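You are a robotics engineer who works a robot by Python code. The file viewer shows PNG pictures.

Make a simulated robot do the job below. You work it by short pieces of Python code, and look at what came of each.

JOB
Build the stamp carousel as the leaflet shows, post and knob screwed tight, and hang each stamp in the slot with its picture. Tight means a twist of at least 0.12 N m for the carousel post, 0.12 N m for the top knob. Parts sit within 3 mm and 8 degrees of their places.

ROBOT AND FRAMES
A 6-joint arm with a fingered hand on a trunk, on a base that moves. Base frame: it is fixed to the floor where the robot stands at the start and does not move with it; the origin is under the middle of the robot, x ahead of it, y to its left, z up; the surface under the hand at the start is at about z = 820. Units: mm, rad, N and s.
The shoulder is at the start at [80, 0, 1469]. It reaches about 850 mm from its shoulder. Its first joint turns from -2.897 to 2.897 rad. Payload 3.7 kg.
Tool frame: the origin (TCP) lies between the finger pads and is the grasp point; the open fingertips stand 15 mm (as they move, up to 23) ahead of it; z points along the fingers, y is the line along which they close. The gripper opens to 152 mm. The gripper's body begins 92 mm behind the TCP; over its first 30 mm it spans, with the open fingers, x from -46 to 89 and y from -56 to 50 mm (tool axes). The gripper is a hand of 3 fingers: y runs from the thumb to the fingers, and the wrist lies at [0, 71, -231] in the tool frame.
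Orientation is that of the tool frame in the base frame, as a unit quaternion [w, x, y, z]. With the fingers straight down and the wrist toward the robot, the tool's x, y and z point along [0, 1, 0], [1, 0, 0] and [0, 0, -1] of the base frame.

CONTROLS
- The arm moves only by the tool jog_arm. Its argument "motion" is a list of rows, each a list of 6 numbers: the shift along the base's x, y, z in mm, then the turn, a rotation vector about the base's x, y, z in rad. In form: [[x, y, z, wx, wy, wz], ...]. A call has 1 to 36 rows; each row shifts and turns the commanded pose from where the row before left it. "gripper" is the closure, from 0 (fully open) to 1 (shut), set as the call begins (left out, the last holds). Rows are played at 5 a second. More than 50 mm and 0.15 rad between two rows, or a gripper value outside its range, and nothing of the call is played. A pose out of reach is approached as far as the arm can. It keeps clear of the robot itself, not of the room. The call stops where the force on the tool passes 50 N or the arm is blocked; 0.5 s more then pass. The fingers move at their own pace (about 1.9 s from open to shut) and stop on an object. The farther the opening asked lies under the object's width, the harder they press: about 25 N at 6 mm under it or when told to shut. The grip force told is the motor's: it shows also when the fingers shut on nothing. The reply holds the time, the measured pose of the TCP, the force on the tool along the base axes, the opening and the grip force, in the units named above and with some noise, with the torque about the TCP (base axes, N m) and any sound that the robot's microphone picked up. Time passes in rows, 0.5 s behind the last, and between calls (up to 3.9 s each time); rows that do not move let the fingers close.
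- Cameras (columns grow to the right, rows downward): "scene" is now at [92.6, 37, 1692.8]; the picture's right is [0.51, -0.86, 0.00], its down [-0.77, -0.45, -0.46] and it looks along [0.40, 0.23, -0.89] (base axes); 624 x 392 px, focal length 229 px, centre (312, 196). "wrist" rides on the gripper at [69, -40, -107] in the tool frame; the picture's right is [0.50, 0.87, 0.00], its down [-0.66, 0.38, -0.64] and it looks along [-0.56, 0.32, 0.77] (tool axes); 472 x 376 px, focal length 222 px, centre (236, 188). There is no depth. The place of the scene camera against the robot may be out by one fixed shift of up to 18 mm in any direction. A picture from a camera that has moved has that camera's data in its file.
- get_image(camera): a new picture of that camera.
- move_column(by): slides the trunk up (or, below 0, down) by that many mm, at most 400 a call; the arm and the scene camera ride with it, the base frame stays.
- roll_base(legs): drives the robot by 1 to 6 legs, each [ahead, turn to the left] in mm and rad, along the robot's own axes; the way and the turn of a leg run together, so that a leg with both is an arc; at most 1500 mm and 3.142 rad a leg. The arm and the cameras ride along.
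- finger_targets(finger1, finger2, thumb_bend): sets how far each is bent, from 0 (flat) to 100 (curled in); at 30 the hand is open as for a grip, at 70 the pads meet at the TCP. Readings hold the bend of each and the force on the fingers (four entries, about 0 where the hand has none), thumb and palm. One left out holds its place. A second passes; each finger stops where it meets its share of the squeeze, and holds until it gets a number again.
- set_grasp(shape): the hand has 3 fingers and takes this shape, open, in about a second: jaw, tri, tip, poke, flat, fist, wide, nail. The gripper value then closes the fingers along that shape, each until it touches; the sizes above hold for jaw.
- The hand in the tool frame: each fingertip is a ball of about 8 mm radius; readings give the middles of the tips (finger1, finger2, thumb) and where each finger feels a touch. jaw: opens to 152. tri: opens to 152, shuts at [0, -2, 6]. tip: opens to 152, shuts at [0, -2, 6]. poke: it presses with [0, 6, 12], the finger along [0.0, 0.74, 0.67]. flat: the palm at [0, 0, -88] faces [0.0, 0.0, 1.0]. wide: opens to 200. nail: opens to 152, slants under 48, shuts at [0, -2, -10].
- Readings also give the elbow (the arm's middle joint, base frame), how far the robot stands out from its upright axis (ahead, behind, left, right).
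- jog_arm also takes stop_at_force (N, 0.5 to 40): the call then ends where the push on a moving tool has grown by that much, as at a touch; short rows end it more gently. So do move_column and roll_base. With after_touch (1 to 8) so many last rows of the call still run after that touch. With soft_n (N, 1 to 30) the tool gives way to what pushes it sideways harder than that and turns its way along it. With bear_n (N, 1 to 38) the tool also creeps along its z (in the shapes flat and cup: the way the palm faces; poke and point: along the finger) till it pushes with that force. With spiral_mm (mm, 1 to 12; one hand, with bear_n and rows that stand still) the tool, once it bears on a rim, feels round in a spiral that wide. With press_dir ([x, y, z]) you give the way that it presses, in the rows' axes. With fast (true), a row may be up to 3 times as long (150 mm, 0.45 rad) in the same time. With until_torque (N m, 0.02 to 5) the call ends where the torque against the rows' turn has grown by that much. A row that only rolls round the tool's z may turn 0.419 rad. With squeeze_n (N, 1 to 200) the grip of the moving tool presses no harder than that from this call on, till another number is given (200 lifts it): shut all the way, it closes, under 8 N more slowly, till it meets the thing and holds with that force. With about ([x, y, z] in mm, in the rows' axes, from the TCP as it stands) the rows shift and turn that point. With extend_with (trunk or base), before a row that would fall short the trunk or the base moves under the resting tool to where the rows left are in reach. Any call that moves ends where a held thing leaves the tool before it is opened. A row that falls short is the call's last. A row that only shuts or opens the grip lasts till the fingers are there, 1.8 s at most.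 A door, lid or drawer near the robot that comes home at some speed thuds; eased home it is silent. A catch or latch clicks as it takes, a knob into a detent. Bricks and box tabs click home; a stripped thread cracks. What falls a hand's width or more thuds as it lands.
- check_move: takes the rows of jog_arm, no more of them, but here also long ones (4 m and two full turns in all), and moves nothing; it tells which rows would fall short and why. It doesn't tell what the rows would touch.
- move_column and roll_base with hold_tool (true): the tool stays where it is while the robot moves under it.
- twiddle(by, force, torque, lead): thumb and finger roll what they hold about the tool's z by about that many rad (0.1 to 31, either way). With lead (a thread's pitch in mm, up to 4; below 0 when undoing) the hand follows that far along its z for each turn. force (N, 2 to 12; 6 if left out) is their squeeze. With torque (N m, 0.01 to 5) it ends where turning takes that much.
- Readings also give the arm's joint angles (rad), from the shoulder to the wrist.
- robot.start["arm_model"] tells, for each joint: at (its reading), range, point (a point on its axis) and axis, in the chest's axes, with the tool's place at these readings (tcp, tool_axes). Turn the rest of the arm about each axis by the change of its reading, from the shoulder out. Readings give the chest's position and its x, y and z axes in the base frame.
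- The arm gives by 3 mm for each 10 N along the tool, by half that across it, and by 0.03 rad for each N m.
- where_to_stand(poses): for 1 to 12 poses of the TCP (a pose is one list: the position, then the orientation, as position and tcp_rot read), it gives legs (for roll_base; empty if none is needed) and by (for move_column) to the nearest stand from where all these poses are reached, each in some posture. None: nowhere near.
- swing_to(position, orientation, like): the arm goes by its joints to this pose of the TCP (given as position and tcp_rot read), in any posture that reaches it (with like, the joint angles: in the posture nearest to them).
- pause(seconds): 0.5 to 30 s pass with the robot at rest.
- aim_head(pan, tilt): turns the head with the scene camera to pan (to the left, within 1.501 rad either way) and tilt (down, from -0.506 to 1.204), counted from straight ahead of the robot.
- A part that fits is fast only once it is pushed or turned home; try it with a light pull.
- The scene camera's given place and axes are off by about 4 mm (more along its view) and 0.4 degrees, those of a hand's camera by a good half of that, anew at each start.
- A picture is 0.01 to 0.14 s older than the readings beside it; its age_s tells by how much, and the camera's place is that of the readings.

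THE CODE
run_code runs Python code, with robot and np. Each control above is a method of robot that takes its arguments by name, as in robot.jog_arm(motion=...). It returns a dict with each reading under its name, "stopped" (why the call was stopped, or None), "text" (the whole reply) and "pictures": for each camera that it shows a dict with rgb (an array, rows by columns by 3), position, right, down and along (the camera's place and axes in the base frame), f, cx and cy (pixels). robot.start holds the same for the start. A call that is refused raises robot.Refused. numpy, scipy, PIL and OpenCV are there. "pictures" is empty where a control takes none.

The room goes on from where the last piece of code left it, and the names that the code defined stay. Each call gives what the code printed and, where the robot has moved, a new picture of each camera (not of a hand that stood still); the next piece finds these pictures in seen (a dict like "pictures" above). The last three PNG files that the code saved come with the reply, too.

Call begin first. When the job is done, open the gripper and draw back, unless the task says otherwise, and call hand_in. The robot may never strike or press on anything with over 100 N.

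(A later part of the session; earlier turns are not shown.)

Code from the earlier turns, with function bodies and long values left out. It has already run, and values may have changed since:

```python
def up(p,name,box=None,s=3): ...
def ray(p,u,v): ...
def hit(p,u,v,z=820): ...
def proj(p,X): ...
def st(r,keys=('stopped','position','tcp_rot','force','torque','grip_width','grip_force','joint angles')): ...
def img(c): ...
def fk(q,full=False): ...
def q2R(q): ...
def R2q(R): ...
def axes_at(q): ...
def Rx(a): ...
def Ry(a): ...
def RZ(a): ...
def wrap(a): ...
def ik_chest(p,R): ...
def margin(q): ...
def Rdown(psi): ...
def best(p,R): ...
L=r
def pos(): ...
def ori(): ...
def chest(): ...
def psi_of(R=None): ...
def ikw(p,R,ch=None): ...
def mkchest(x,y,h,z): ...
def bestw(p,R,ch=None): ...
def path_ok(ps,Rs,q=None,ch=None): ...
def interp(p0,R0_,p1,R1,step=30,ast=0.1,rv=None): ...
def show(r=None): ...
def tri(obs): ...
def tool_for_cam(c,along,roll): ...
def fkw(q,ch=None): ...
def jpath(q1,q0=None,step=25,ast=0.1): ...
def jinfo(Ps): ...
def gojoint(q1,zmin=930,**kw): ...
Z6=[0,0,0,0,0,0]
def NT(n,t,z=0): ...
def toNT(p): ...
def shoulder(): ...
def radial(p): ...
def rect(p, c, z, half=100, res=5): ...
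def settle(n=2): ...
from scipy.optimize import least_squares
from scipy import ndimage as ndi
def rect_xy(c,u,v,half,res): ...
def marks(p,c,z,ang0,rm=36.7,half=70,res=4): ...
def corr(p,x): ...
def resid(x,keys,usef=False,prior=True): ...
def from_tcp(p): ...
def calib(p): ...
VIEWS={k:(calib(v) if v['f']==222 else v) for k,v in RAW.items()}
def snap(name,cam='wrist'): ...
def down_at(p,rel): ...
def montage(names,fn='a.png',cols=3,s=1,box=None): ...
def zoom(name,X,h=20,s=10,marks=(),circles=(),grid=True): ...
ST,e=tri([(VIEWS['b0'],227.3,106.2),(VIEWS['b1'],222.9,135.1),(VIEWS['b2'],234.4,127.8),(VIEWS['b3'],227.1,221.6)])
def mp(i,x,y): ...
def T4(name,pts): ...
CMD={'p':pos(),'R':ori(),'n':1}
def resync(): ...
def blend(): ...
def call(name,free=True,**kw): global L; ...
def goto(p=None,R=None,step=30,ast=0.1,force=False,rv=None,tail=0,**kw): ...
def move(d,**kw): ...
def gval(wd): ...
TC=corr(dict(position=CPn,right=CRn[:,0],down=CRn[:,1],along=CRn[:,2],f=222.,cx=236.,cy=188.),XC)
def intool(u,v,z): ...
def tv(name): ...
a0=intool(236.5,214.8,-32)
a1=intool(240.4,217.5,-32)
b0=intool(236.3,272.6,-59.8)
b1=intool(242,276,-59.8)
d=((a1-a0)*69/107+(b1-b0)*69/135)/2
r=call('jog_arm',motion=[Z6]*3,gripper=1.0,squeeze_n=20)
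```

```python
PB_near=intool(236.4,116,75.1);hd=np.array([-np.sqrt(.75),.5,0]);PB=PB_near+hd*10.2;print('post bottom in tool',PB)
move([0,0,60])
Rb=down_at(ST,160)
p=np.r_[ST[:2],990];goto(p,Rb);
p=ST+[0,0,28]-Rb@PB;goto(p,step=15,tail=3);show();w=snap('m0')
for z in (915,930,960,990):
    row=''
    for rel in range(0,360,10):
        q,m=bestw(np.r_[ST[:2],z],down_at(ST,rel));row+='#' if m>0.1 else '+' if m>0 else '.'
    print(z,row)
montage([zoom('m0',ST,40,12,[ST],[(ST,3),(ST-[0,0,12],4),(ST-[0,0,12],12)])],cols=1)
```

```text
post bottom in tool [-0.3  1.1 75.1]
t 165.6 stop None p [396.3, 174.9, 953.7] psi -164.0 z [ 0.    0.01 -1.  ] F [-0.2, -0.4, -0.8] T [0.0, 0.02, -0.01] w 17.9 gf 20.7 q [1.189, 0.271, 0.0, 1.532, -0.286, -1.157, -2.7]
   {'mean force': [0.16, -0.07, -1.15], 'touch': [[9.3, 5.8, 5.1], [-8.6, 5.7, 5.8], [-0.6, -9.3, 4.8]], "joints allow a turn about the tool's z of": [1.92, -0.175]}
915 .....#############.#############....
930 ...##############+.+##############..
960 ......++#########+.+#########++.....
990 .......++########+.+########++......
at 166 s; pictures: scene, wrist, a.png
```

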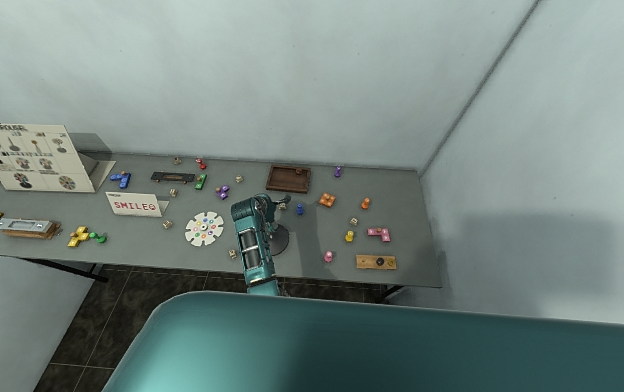

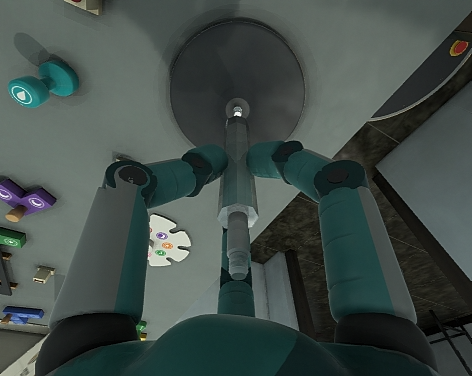

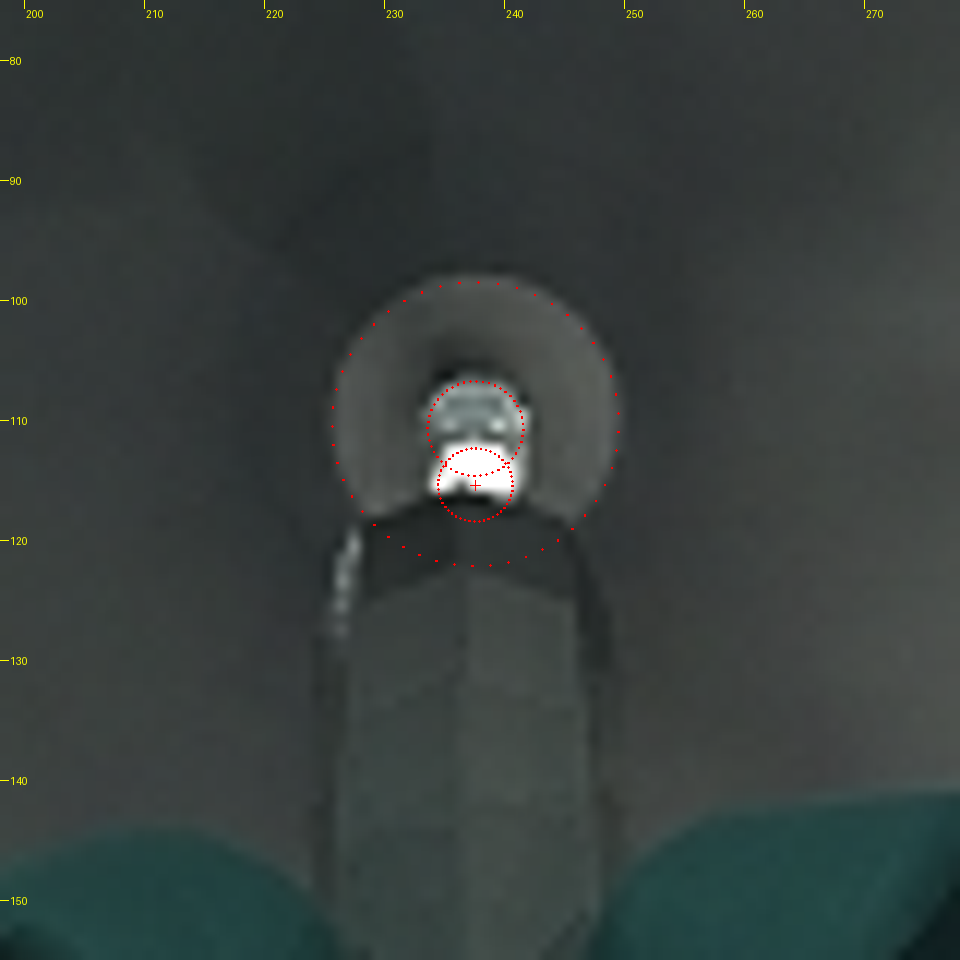

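```python
def samp(im,uv):
    return np.stack([ndi.map_coordinates(im[...,c].astype(float),[uv[...,1]-0.5,uv[...,0]-0.5],order=1,mode='nearest') for c in range(im.shape[2])],-1)
def edge_pts(p,C,rad,angs,search=2.5,sign=0,Rc=np.eye(3),thr=4):
    s=np.arange(-search,search+1e-6,0.1);out=[]
    for a in angs:
        d=Rc@np.array([np.cos(a),np.sin(a),0]);Q=np.array(C)+(rad+s)[:,None]*d;uv=proj(p,Q)
        if uv.min()<2 or uv[:,0].max()>2*p['cx']-2 or uv[:,1].max()>2*p['cy']-2: continue
        v=ndi.gaussian_filter1d(samp(p['rgb'],uv),3,axis=0,mode='nearest');g=np.gradient(v,axis=0)*10
        g=np.linalg.norm(g,axis=1) if sign==0 else sign*g.mean(1)
        i=int(np.argmax(g))
        if 1<i<len(s)-2 and g[i]>thr: out.append(uv[i])
    return np.array(out)
def fit_circ(p,uv,C,rad,fitr=False):
    X=np.array([hit(p,u,v,C[2]) for u,v in uv])[:,:2]
    f=least_squares(lambda x:np.hypot(*(X-x[:2]).T)-(x[2] if fitr else rad),[C[0],C[1],rad],loss='soft_l1',f_scale=0.3)
    return np.array([f.x[0],f.x[1],C[2]]),f.x[2],np.median(np.abs(f.fun)),len(uv)
def camdir(p,C): d=np.array(p['position'])-C;return np.arctan2(d[1],d[0])
def world2tool(p,X):
    # via the camera: independent of pose noise
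    C=np.stack([p['right'],p['down'],p['along']],1);Ct=np.stack([TC['right'],TC['down'],TC['along']],1)
    return TC['position']+Ct@(C.T@(np.array(X)-p['position']))
def boss(name,arc=2.0):
    p=VIEWS[name];C=ST-[0,0,12];a=camdir(p,C)
    uv=edge_pts(p,C,12,a+np.linspace(-arc,arc,40),sign=-1);return fit_circ(p,uv,C,12,True)
for n in('b0','b2','m0'): print(n,boss(n))
print(world2tool(VIEWS['m0'],boss('m0')[0]),PB)
p=ST+[0,0,8]-Rb@PB;goto(p,Rb,step=8,tail=3);show();w=snap('m1');print(ori()[:,2].tolist(),CMD['R'][:,2].tolist())
c=boss('m1',1.5);print(c,world2tool(w,c[0]))
montage([zoom('m1',ST,40,12,[ST],[(ST,3),(ST-[0,0,12],4),(ST-[0,0,12],12)])],cols=1)
```

```text
b0 (array([394.64, 174.25, 839.56]), np.float64(12.14364525383789), np.float64(0.14055957881851722), 40)
b2 (array([395.04, 174.04, 839.56]), np.float64(12.136706944986768), np.float64(0.10817560032984819), 40)
m0 (array([395.46, 173.8 , 839.56]), np.float64(12.008736165252671), np.float64(0.11373616518011609), 40)
[  0.83   1.87 113.67] [-0.3  1.1 75.1]
t 167.3 stop None p [396.4, 175.1, 935.6] psi -164.0 z [ 0.    0.01 -1.  ] F [1.0, -0.6, 0.0] T [-0.06, 0.0, -0.02] w 17.9 gf 20.2 q [1.189, 0.265, 0.0, 1.468, -0.295, -1.091, -2.677]
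   {'mean force': [0.0, -0.23, -0.88], 'touch': [[9.4, 5.7, 5.6], [-9.0, 5.3, 6.2], [-0.6, -9.2, 4.7]], "joints allow a turn about the tool's z of": [2.443, -0.175]}
[0.0036090622233501926, 0.004790100857901668, -0.999982014640083] [0.000721733365099116, 0.0009580883943620405, -0.9999992805835284]
(array([394.76, 173.86, 839.56]), np.float64(11.710558813196432), np.float64(0.11156486157352141), 23) [ 0.81  1.94 96.05]
at 167 s; pictures: scene, wrist, a.png
```

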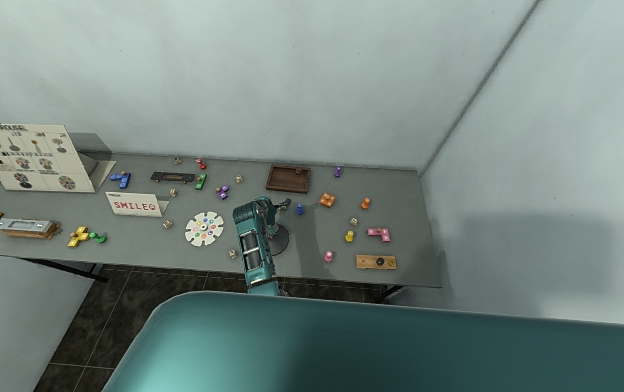

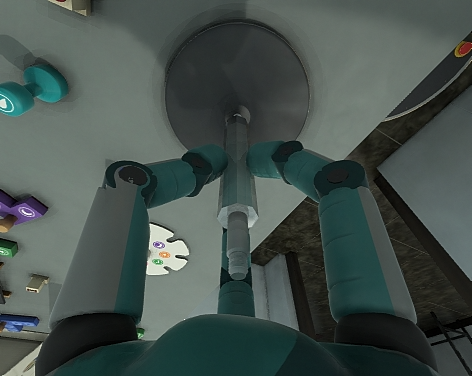

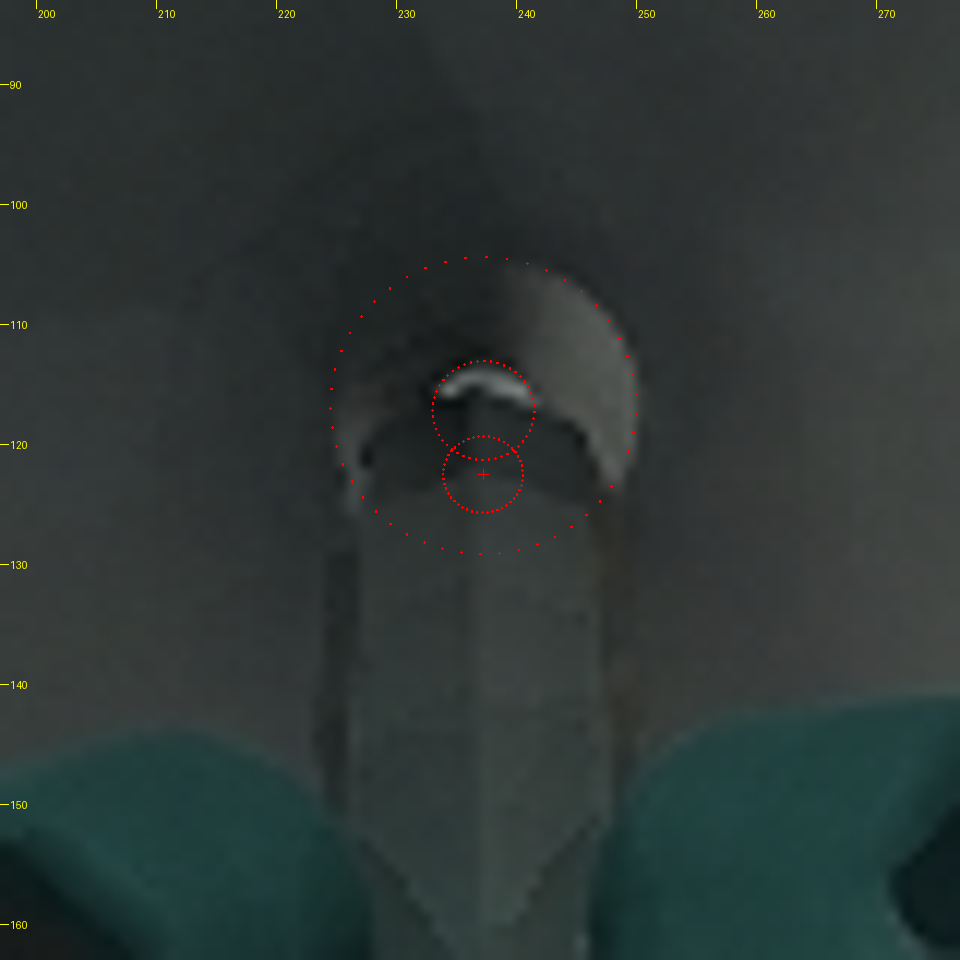

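```python
move(CMD['R']@np.array([1.0,0.8,0])+[0,0,-3],tail=2);show()
r=call('jog_arm',motion=[[0,0,-0.8,0,0,0]]*20,stop_at_force=2.5);show();print(r['text'].split('\n')[-3:])
r=settle(4);show()
w=snap('m2');montage([zoom('m2',ST,40,12,[ST],[(ST,3),(ST-[0,0,12],4),(ST-[0,0,12],12)])],cols=1)
```

```text
t 168.4 stop None p [395.6, 172.4, 931.8] psi -164.0 z [ 0.  0. -1.] F [-0.3, -0.9, -1.3] T [0.0, 0.01, 0.0] w 17.9 gf 19.8 q [1.19, 0.262, 0.0, 1.461, -0.297, -1.08, -2.676]
   {'mean force': [0.1, 0.25, -1.15], 'touch': [[8.4, 6.2, 6.0], [-9.5, 4.7, 5.7], [0.2, -8.7, 5.1]], "joints allow a turn about the tool's z of": [2.443, -0.175]}
t 172.1 stop stopped in row 16: the force on the tool changed by as much as was asked; the commanded pose now lies on the row's line, as far along as the tool got p [395.0, 174.2, 919.1] psi -164.0 z [-0. -0. -1.] F [1.3, 2.5, -2.1] T [0.04, -0.02, 0.0] w 17.9 gf 20.0 q [1.187, 0.269, 0.0, 1.408, -0.307, -1.047, -2.662]
   {'touch': [[9.1, 5.7, 4.5], [-8.9, 4.2, 6.2], [0.0, -10.5, 4.5]], "joints allow a turn about the tool's z of": [2.094, -0.175], 'stopped in row 16': "the force on the tool changed by as much as was asked; the commanded pose now lies on the row's line, as far along as the tool got"}
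['chest axes: [[-0.3047, 0.9524, -0.0005], [-0.9524, -0.3047, 0.0006], [0.0004, 0.0006, 1.0]]', 'head pan, tilt: [-1.499, 1.002]', "stopped in row 16: the force on the tool changed by as much as was asked; the commanded pose now lies on the row's line, as far along as the tool got"]
t 173.4 stop None p [395.0, 174.1, 919.1] psi -164.0 z [-0. -0. -1.] F [1.6, 3.0, -2.7] T [0.02, 0.0, 0.01] w 17.9 gf 19.7 q [1.187, 0.267, 0.0, 1.41, -0.307, -1.047, -2.662]
   {'mean force': [0.74, 2.86, -1.91], 'touch': [[9.1, 6.3, 5.0], [-9.3, 4.7, 6.9], [1.0, -9.5, 5.2]], "joints allow a turn about the tool's z of": [2.094, -0.175]}
at 173 s; pictures: scene, wrist, a.png
```

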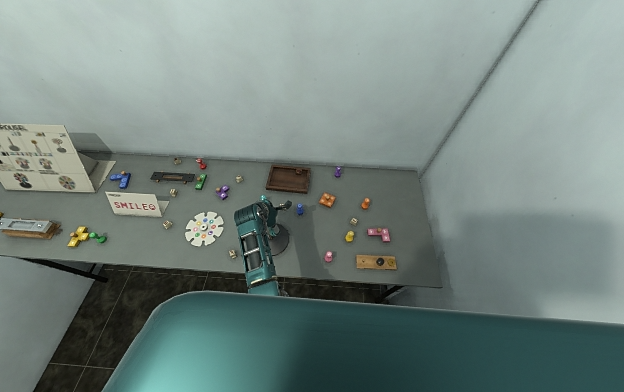

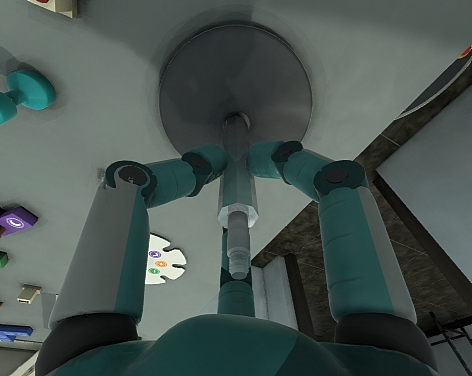

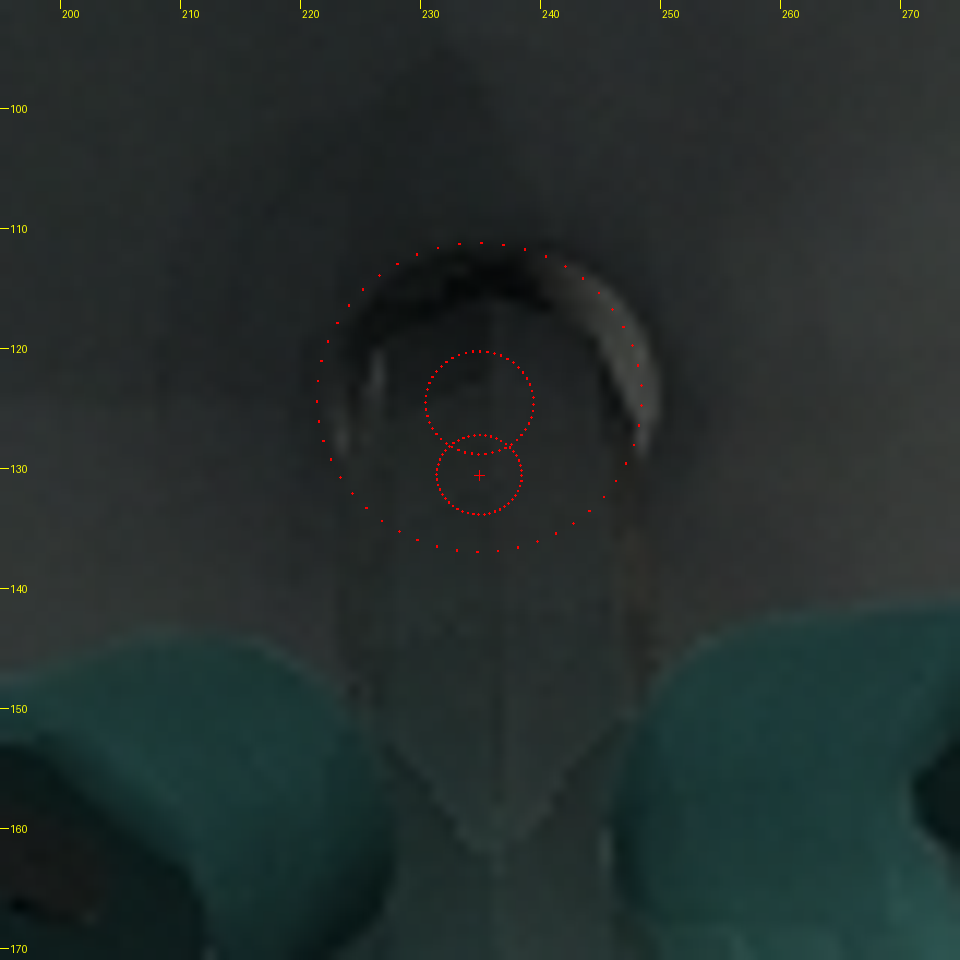

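```python
def meanF(n=4):
    r=settle(n);return np.array(r['mean force'])
for i in range(2):
    F=meanF();print(F,L['position'])
    call('jog_arm',motion=[[F[0]*0.15,F[1]*0.15,0,0,0,0]],free=False)
print(meanF(),L['position'])
for i in range(4):
    call('jog_arm',motion=[[0,0,-0.6,0,0,0]],free=False);F=meanF();print(F,L['position'],L['torque'])
    if F[2]>2: break
```

```text
[ 0.99  2.75 -2.  ] [395.0, 174.1, 919.1]
[ 1.97  1.12 -2.27] [394.9, 174.2, 919.1]
[ 0.2   0.13 -2.41] [395.0, 174.3, 919.1]
[-0.45 -0.4  -0.23] [395.0, 174.3, 919.0] [0.03, 0.03, 0.02]
[-0.58 -0.21 -0.12] [395.0, 174.3, 919.0] [0.03, -0.01, 0.02]
[-0.45 -0.04  2.34] [395.0, 174.3, 918.8] [0.02, -0.01, 0.0]
at 185 s; pictures: scene, wrist
```

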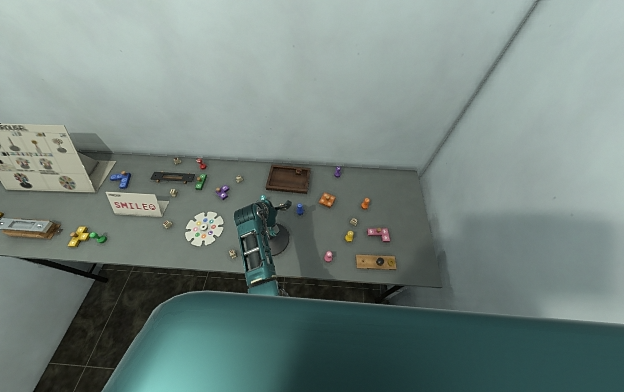

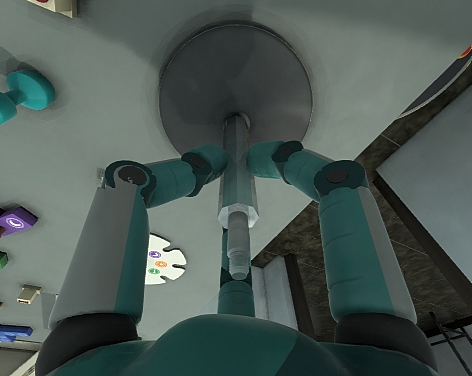

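```python
snap('m3')
r=call('twiddle',by=3.0,force=8,torque=0.08,lead=1.25);print(r['text']);snap('m4')
montage(['m3','m4'],cols=2,s=3,box=(130,0,340,290))
```

```text
time_s: 206.7
position: [395.6, 173.3, 919.0]
tcp_rot: [0.0, -0.453, 0.892, -0.003]
force: [-0.6, -0.1, -0.6]
mean force: [-0.17, -0.01, -0.54]
torque: [0.03, 0.05, 0.01]
grip_width: 25.4
grip_force: 0.1
shape: tip
bend: [63.0, 63.0, 63.0]
finger forces: [0.0, 0.0, 0.0, 0.0, 0.0, 0.0]
fingertips: [[19.4, 11.0, 6.5], [-18.0, 9.4, 5.8], [0.2, -20.7, 5.9]]
joint angles: [1.094, 0.433, 0.0, 1.143, -0.696, -1.478, -1.693]
elbow: [151.4, 31.8, 1182.7]
trunk travel left (down, up): [-839.0, 1.0]
robot x, y, heading: [54.6, -168.5, 1.88]
stands out: [343.0, 268.0, 304.0, 482.0]
chest position: [52.5, -168.1, 1479.0]
chest axes: [[-0.3046, 0.9525, 0.0], [-0.9525, -0.3046, 0.0002], [0.0001, 0.0001, 1.0]]
head pan, tilt: [-1.499, 1.002]
fingers rolled: 3.002
strokes: 4
at 207 s; pictures: scene, wrist, a.png
```

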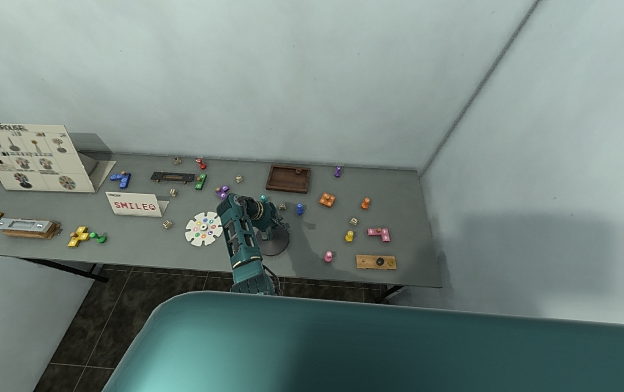

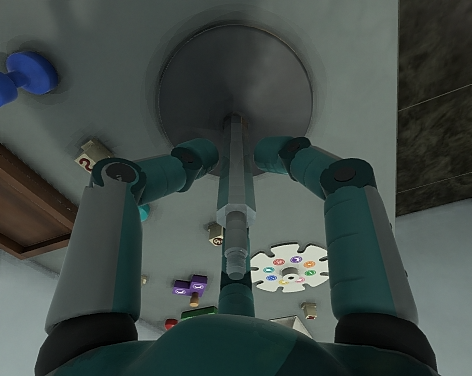

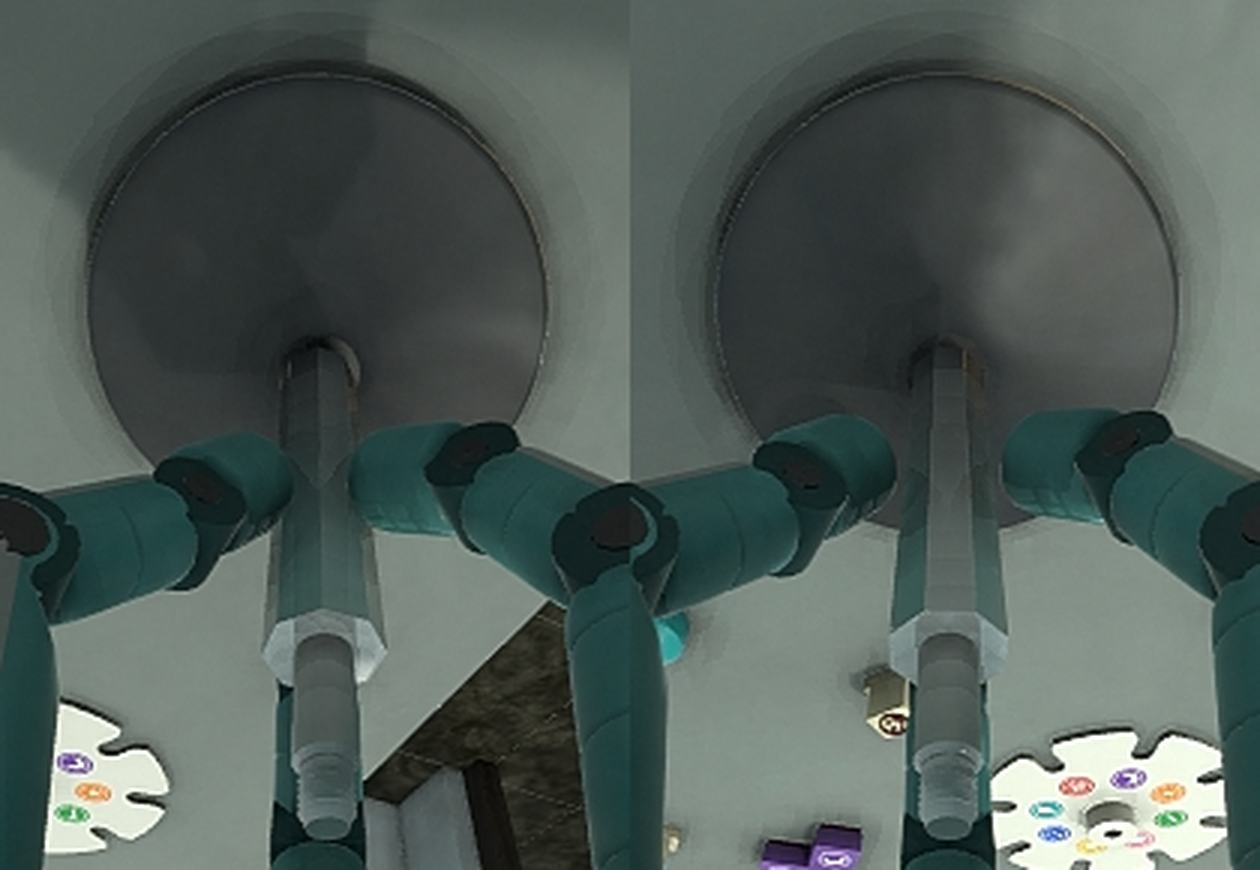

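```python
def rewind(C,rel=160,wd=34,z=None):
    call('jog_arm',motion=[Z6],gripper=gval(wd))
    goto(np.r_[C[:2],CMD['p'][2] if z is None else z],down_at(C,rel),tail=1)
AXP=np.array([395.0,174.1,0])
rewind(AXP);snap('m5')
r=call('twiddle',by=14.0,force=8,torque=0.10,lead=1.25);show();snap('m6')
montage(['m5','m6'],cols=2,s=3,box=(130,0,340,290))
```

```text
t 273.1 stop None p [395.3, 174.8, 917.2] psi 94.5 z [ 0. -0. -1.] F [-0.6, -0.7, -1.3] T [-0.02, 0.02, 0.0] w 23.3 gf 0.0 q [1.127, 0.695, 0.0, 0.656, -0.543, -1.799, -0.899]
   {'mean force': [-0.02, -0.08, -0.48], 'fingers rolled': 10.123, 'strokes': 10}
at 273 s; pictures: scene, wrist, a.png
```

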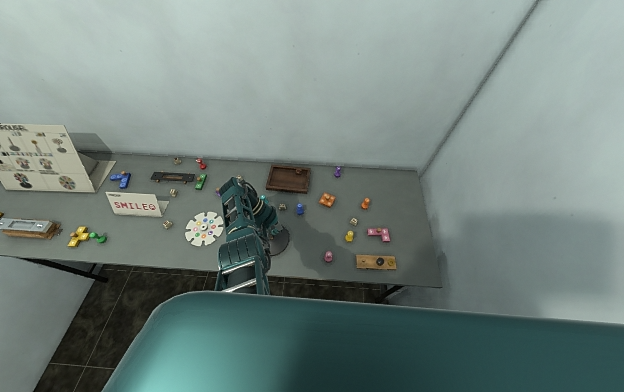

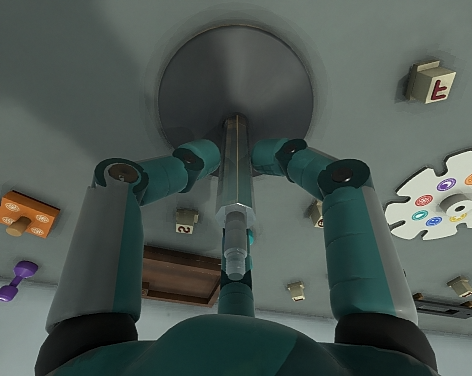

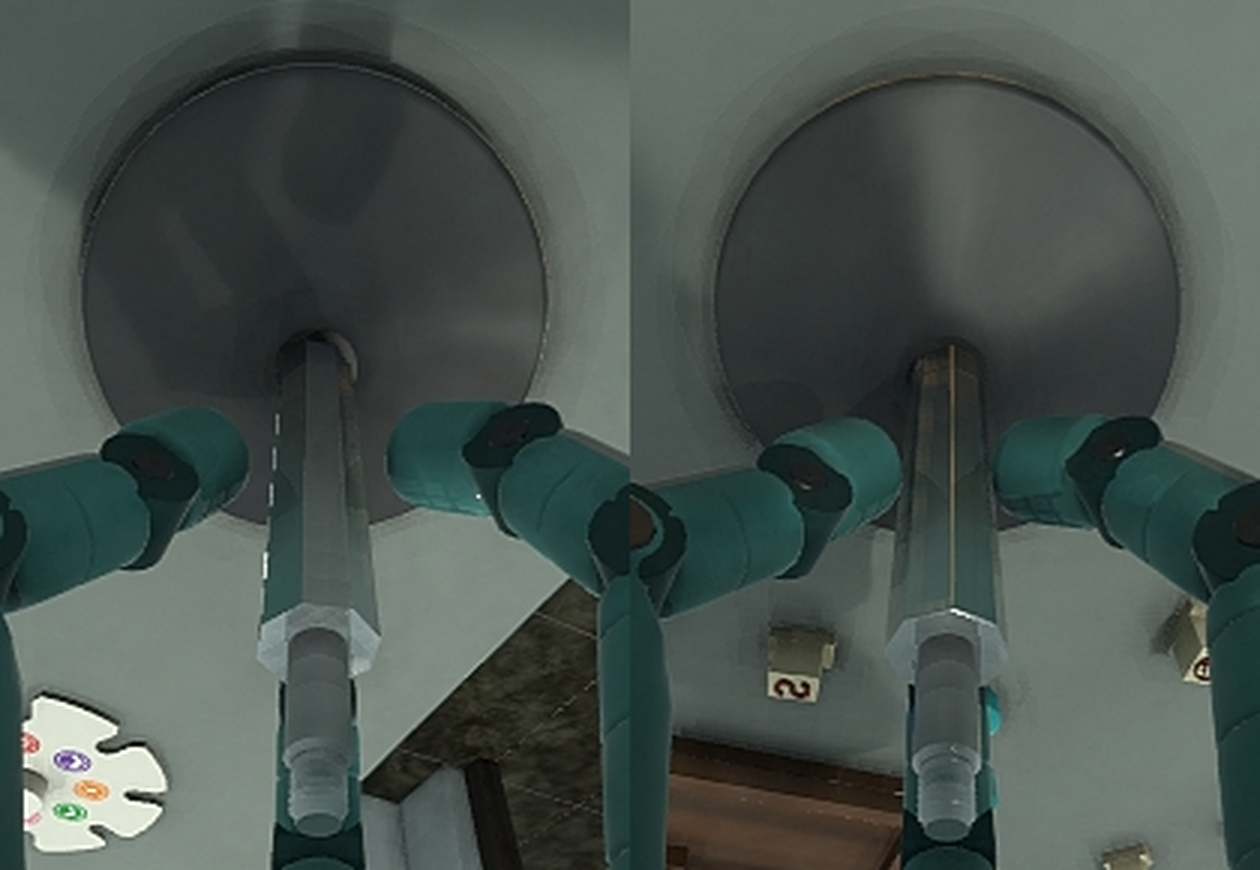

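```python
print(r['text'][-200:])
rewind(AXP);snap('m5')
r=call('twiddle',by=12.0,force=8,torque=0.10,lead=1.25);show();snap('m6');print(r['text'][-200:])
montage(['m5','m6'],cols=2,s=3,box=(130,0,340,290))
```

```text
500.0]
chest position: [52.5, -168.1, 1479.0]
chest axes: [[-0.3046, 0.9525, 0.0], [-0.9525, -0.3046, 0.0001], [0.0001, 0.0001, 1.0]]
head pan, tilt: [-1.499, 1.002]
fingers rolled: 10.123
strokes: 10
t 338.9 stop None p [395.3, 173.5, 913.4] psi 96.0 z [ 0.01 -0.   -1.  ] F [-0.1, 0.1, 0.4] T [-0.02, 0.0, -0.03] w 24.0 gf 0.1 q [1.121, 0.682, 0.0, 0.67, -0.56, -1.784, -0.909]
   {'mean force': [-0.31, -0.1, 0.06], 'fingers rolled': 9.076, 'strokes': 9}
, 495.0]
chest position: [53.0, -169.9, 1478.5]
chest axes: [[-0.3046, 0.9525, 0.0], [-0.9525, -0.3046, 0.0002], [0.0002, 0.0001, 1.0]]
head pan, tilt: [-1.499, 1.002]
fingers rolled: 9.076
strokes: 9
at 339 s; pictures: scene, wrist, a.png
```

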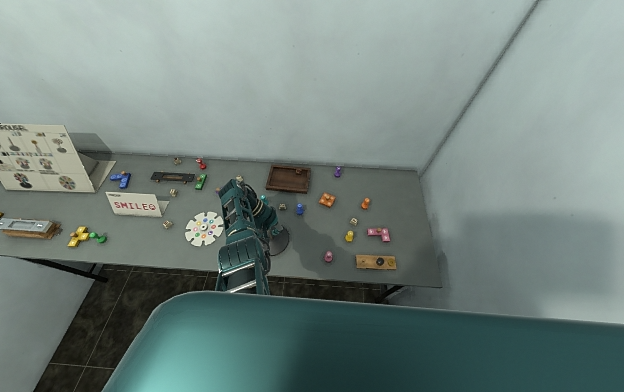

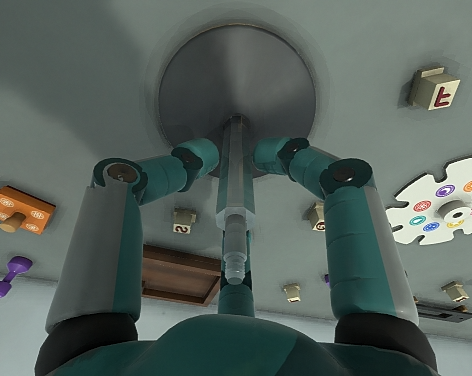

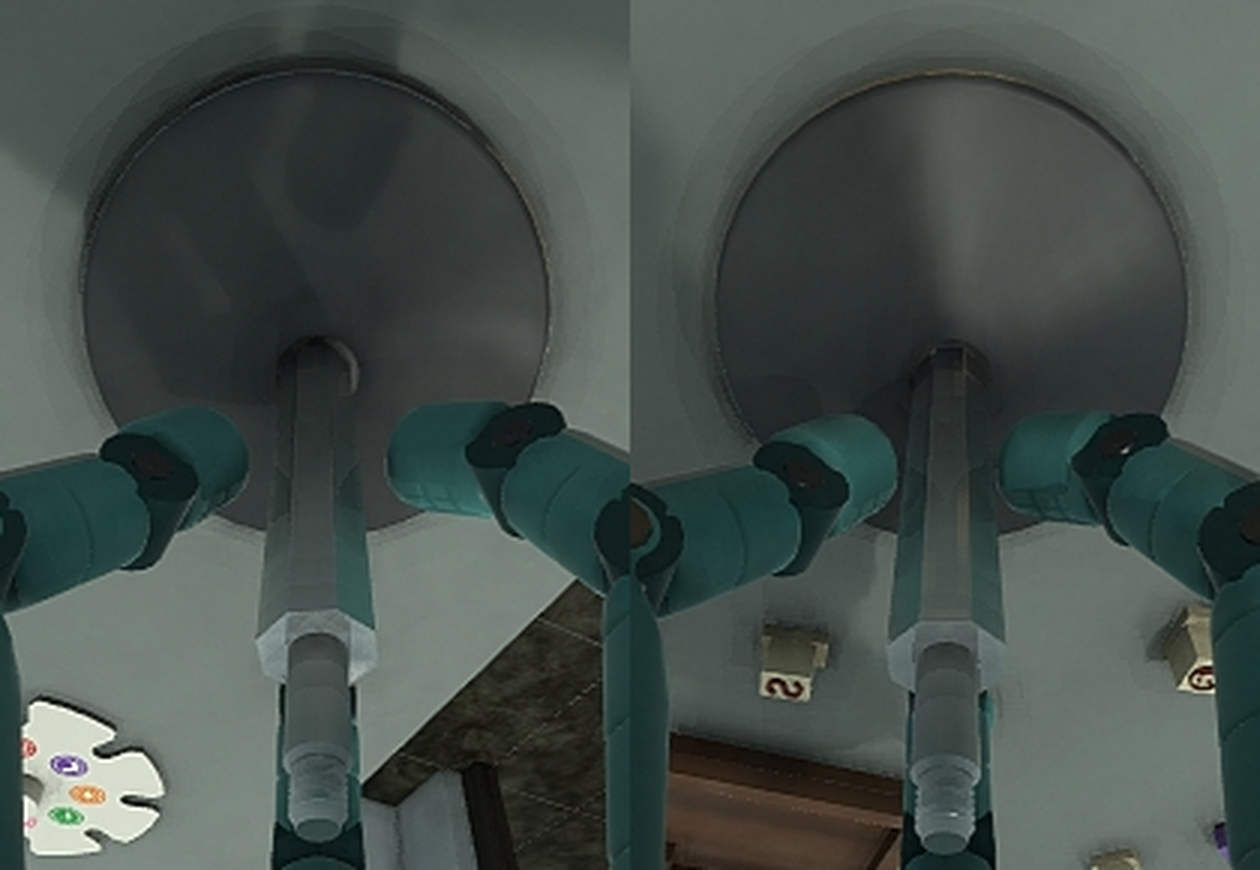

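```python
def on_axis(p,u,v,C):
    o,d=ray(p,u,v);s=((C[0]-o[0])*d[0]+(C[1]-o[1])*d[1])/(d[0]**2+d[1]**2);return o+d*s
def rimfit(name,z=826.,R=75):
    p=VIEWS[name];C=np.r_[ST[:2],z];a=camdir(p,C)
    ang=a+np.r_[np.linspace(-1.9,-0.9,25),np.linspace(0.9,1.9,25),np.linspace(-.9,.9,20)]
    uv=edge_pts(p,C,R,ang,search=5,sign=1);return fit_circ(p,uv,C,R,True)
for n in('m3','m4','m5','m6'): print(n,VIEWS[n]['tcp'],rimfit(n))
montage([zoom(n,[236,250],45,8) for n in('m3','m4','m5','m6')],cols=2)
```

```text
m3 [395.  174.3 918.8] (array([396.6 , 174.17, 826.  ]), np.float64(71.59139873341485), np.float64(0.6101183980193454), 68)
m4 [395.6 173.3 919. ] (array([396.02, 174.05, 826.  ]), np.float64(71.55821895501728), np.float64(0.45746904527383947), 70)
m5 [393.7 173.9 916.2] (array([395.64, 174.86, 826.  ]), np.float64(71.70966381840395), np.float64(0.7383833530983424), 68)
m6 [395.3 173.5 913.4] (array([396.3, 175.5, 826. ]), np.float64(72.16507850161265), np.float64(0.7440623299879405), 67)
at 339 s; pictures: a.png
```

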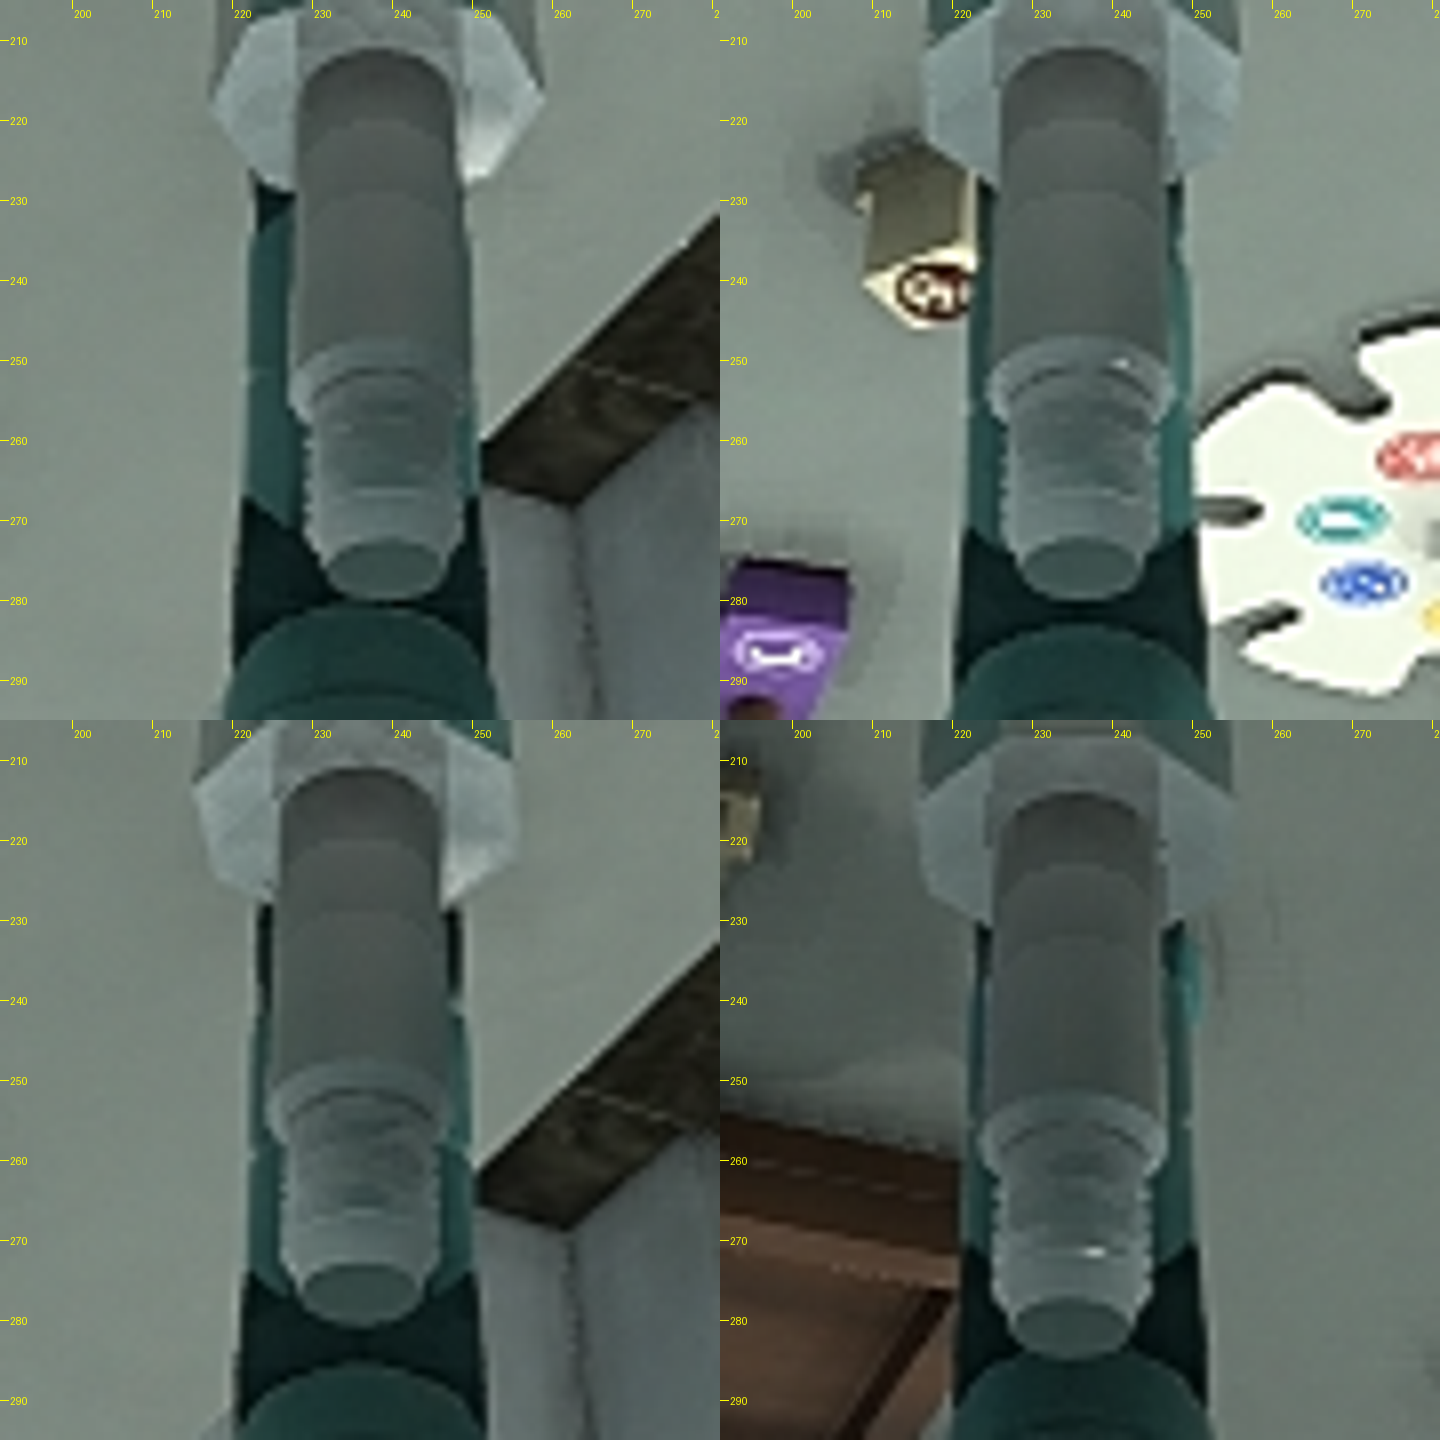

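```python
def meanFT(n=5):
    F=[];T=[]
    for i in range(n):
        r=call('pause',seconds=0.5);F.append(r['mean force']);T.append(r['torque'])
    return np.mean(F,0),np.mean(T,0)
rewind(AXP,z=915)
F0,T0_=meanFT(6);print('free',F0,T0_.round(3).tolist())
call('jog_arm',motion=[Z6]*6,gripper=1.0,squeeze_n=25);show()
F,T=meanFT();print(F,T.round(3).tolist())
for i in range(6):
    r=call('jog_arm',motion=[[(F[0]-F0[0])*0.05,(F[1]-F0[1])*0.05,-0.02,0,0,-0.1]]*2,free=False)
    F,T=meanFT(3);print(round(np.degrees(psi_of()),1),F,T.round(3).tolist(),L['position'],r['stopped'])
    if T[2]>0.08: break
```

```text
free [-0.03  0.07 -0.04] [-0.022, -0.003, -0.005]
t 348.3 stop None p [395.8, 173.7, 914.8] psi -164.2 z [ 0.   -0.01 -1.  ] F [1.8, -0.4, -0.6] T [0.01, -0.01, -0.03] w 14.1 gf 17.1 q [1.187, 0.264, 0.0, 1.395, -0.312, -1.028, -2.651]
   {'mean force': [0.97, 0.15, 0.04], 'touch': [[9.6, 5.6, 5.5], [-9.2, 5.9, 6.3], [0.3, -9.4, 6.1]], "joints allow a turn about the tool's z of": [2.094, -0.175]}
[1.45 0.14 0.15] [-0.004, -0.022, -0.022]
-175.2 [1.24 0.39 0.01] [0.037, -0.027, 0.02] [395.7, 173.6, 914.9] None
173.0 [-1.15 -0.61 -0.55] [0.023, -0.003, 0.023] [395.8, 173.6, 914.9] None
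161.9 [ 1.04 -0.12 -0.62] [0.007, -0.027, 0.017] [395.7, 173.5, 915.0] None
150.6 [-0.86 -0.88 -0.89] [0.0, -0.033, -0.003] [395.8, 173.5, 915.0] None
138.7 [-1.03 -0.87 -0.81] [-0.003, -0.03, -0.003] [395.8, 173.4, 915.0] None
127.6 [-0.86 -1.11 -1.69] [0.003, 0.013, 0.04] [395.7, 173.3, 914.7] None
at 367 s; pictures: scene, wrist
```

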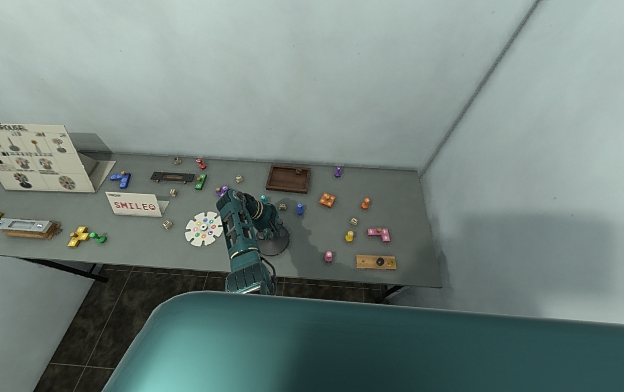

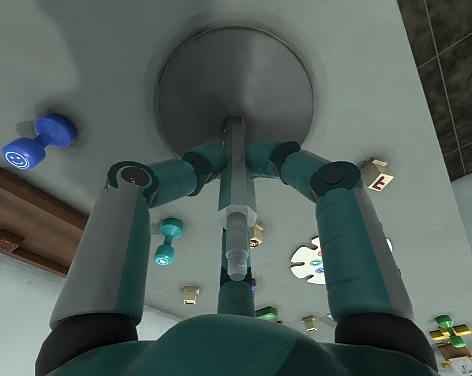

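```python
for k in range(3):
    rewind(AXP)
    r=call('twiddle',by=7.0,force=10,torque=0.10,lead=1.25);show();print(r['text'][-160:]);snap('m7')
    if r['stopped'] or r['fingers rolled']<6.9: break
montage([zoom('m7',[236,250],45,8),zoom('m7',[236,120],30,12)],cols=2)
```

```text
t 394.8 stop the twist at the wrist rose to the torque asked for p [394.1, 174.0, 914.6] psi 129.2 z [ 0.01  0.01 -1.  ] F [0.2, 0.2, -0.2] T [0.03, -0.03, -0.01] w 27.7 gf 0.0 q [1.093, 0.49, 0.0, 1.026, -0.7, -1.587, -1.45]
   {'mean force': [-0.01, -0.12, 0.12], 'fingers rolled': 2.112, 'strokes': 4}
6, 0.0002], [0.0002, 0.0001, 1.0]]
head pan, tilt: [-1.499, 1.002]
fingers rolled: 2.112
strokes: 4
stopped: the twist at the wrist rose to the torque asked for
at 395 s; pictures: scene, wrist, a.png
```

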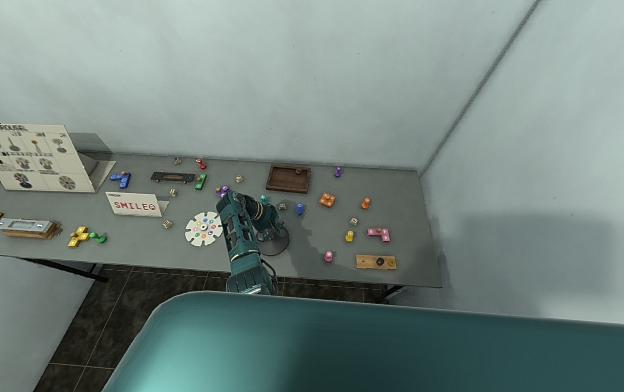

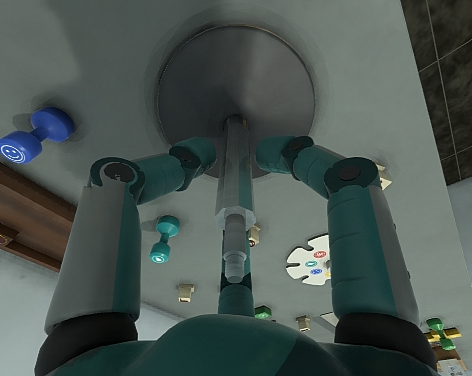

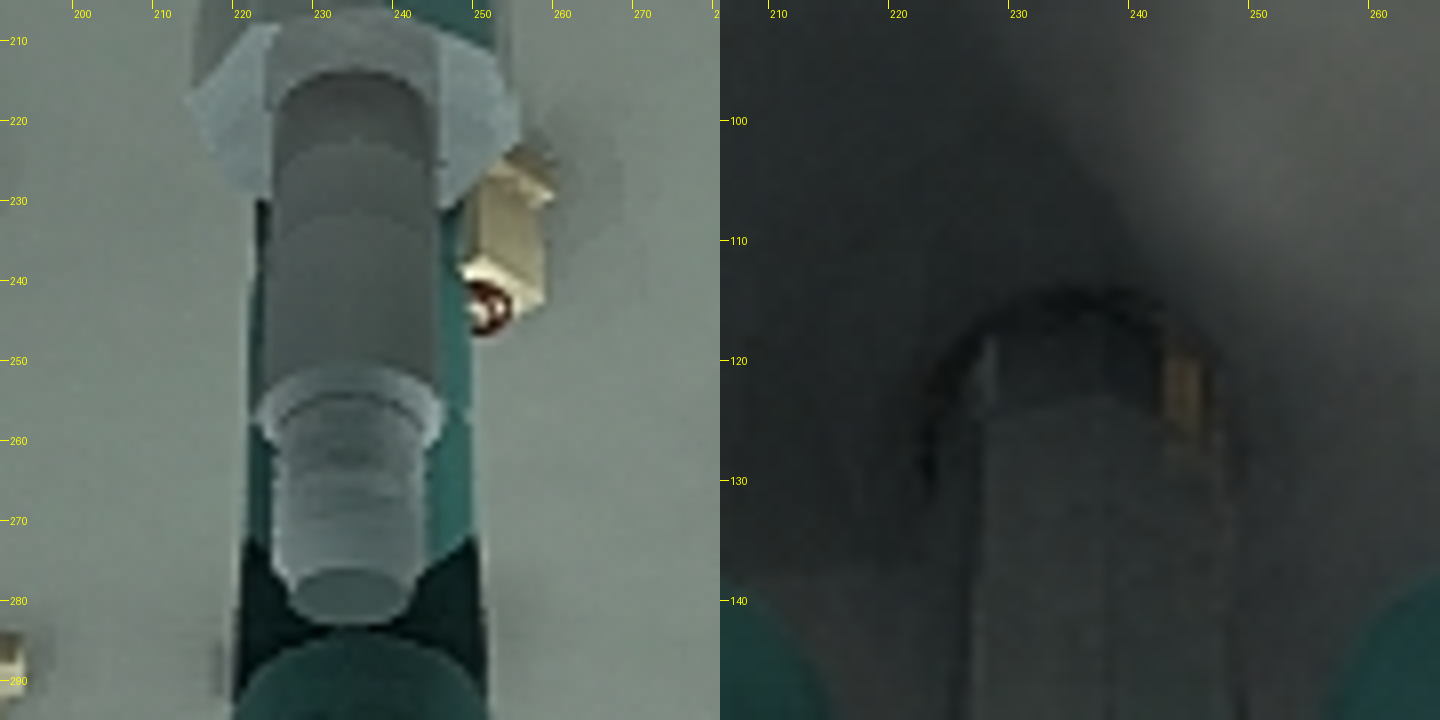

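```python
rewind(AXP,rel=150,z=915)
F0,T0_=meanFT(12);print('free',F0,T0_.round(3).tolist())
call('jog_arm',motion=[Z6]*8,gripper=1.0,squeeze_n=25);show()
F,T=meanFT(6);print(F,T.round(3).tolist());snap('t0')
for i in range(16):
    r=call('jog_arm',motion=[[(F[0]-F0[0])*0.08,(F[1]-F0[1])*0.08,0,0,0,-0.025]],free=False)
    F,T=meanFT(6);print(round(np.degrees(psi_of()),1),F,T.round(3).tolist(),L['grip_force'],r['stopped'],r.get('sound'))
    if T[2]-T0_[2]>0.19: break
snap('t1')
montage([zoom('t0',[236,230],45,8),zoom('t1',[236,230],45,8)],cols=2)
```

```text
free [0.08 0.06 0.17] [-0.001, 0.009, -0.005]
t 407.4 stop None p [396.4, 173.9, 913.6] psi -174.2 z [ 0.   -0.01 -1.  ] F [1.3, 0.1, -0.3] T [-0.01, 0.0, 0.03] w 16.5 gf 18.1 q [1.161, 0.288, 0.0, 1.356, -0.438, -1.086, -2.431]
   {'mean force': [0.76, 0.33, 0.08], 'touch': [[9.4, 5.5, 5.1], [-10.2, 6.9, 6.2], [0.8, -8.4, 4.8]], "joints allow a turn about the tool's z of": [1.92, -0.349]}
[1.74 0.49 0.01] [0.02, -0.012, 0.022]
-175.4 [ 2.32  0.52 -0.01] [0.013, -0.017, 0.073] 25.4 None None
-176.7 [2.54 0.43 0.04] [0.012, -0.022, 0.157] 25.1 None None
-178.0 [-0.92 -0.97 -3.16] [-0.02, -0.015, 0.185] 25.3 None None
at 422 s; pictures: scene, wrist, a.png
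```

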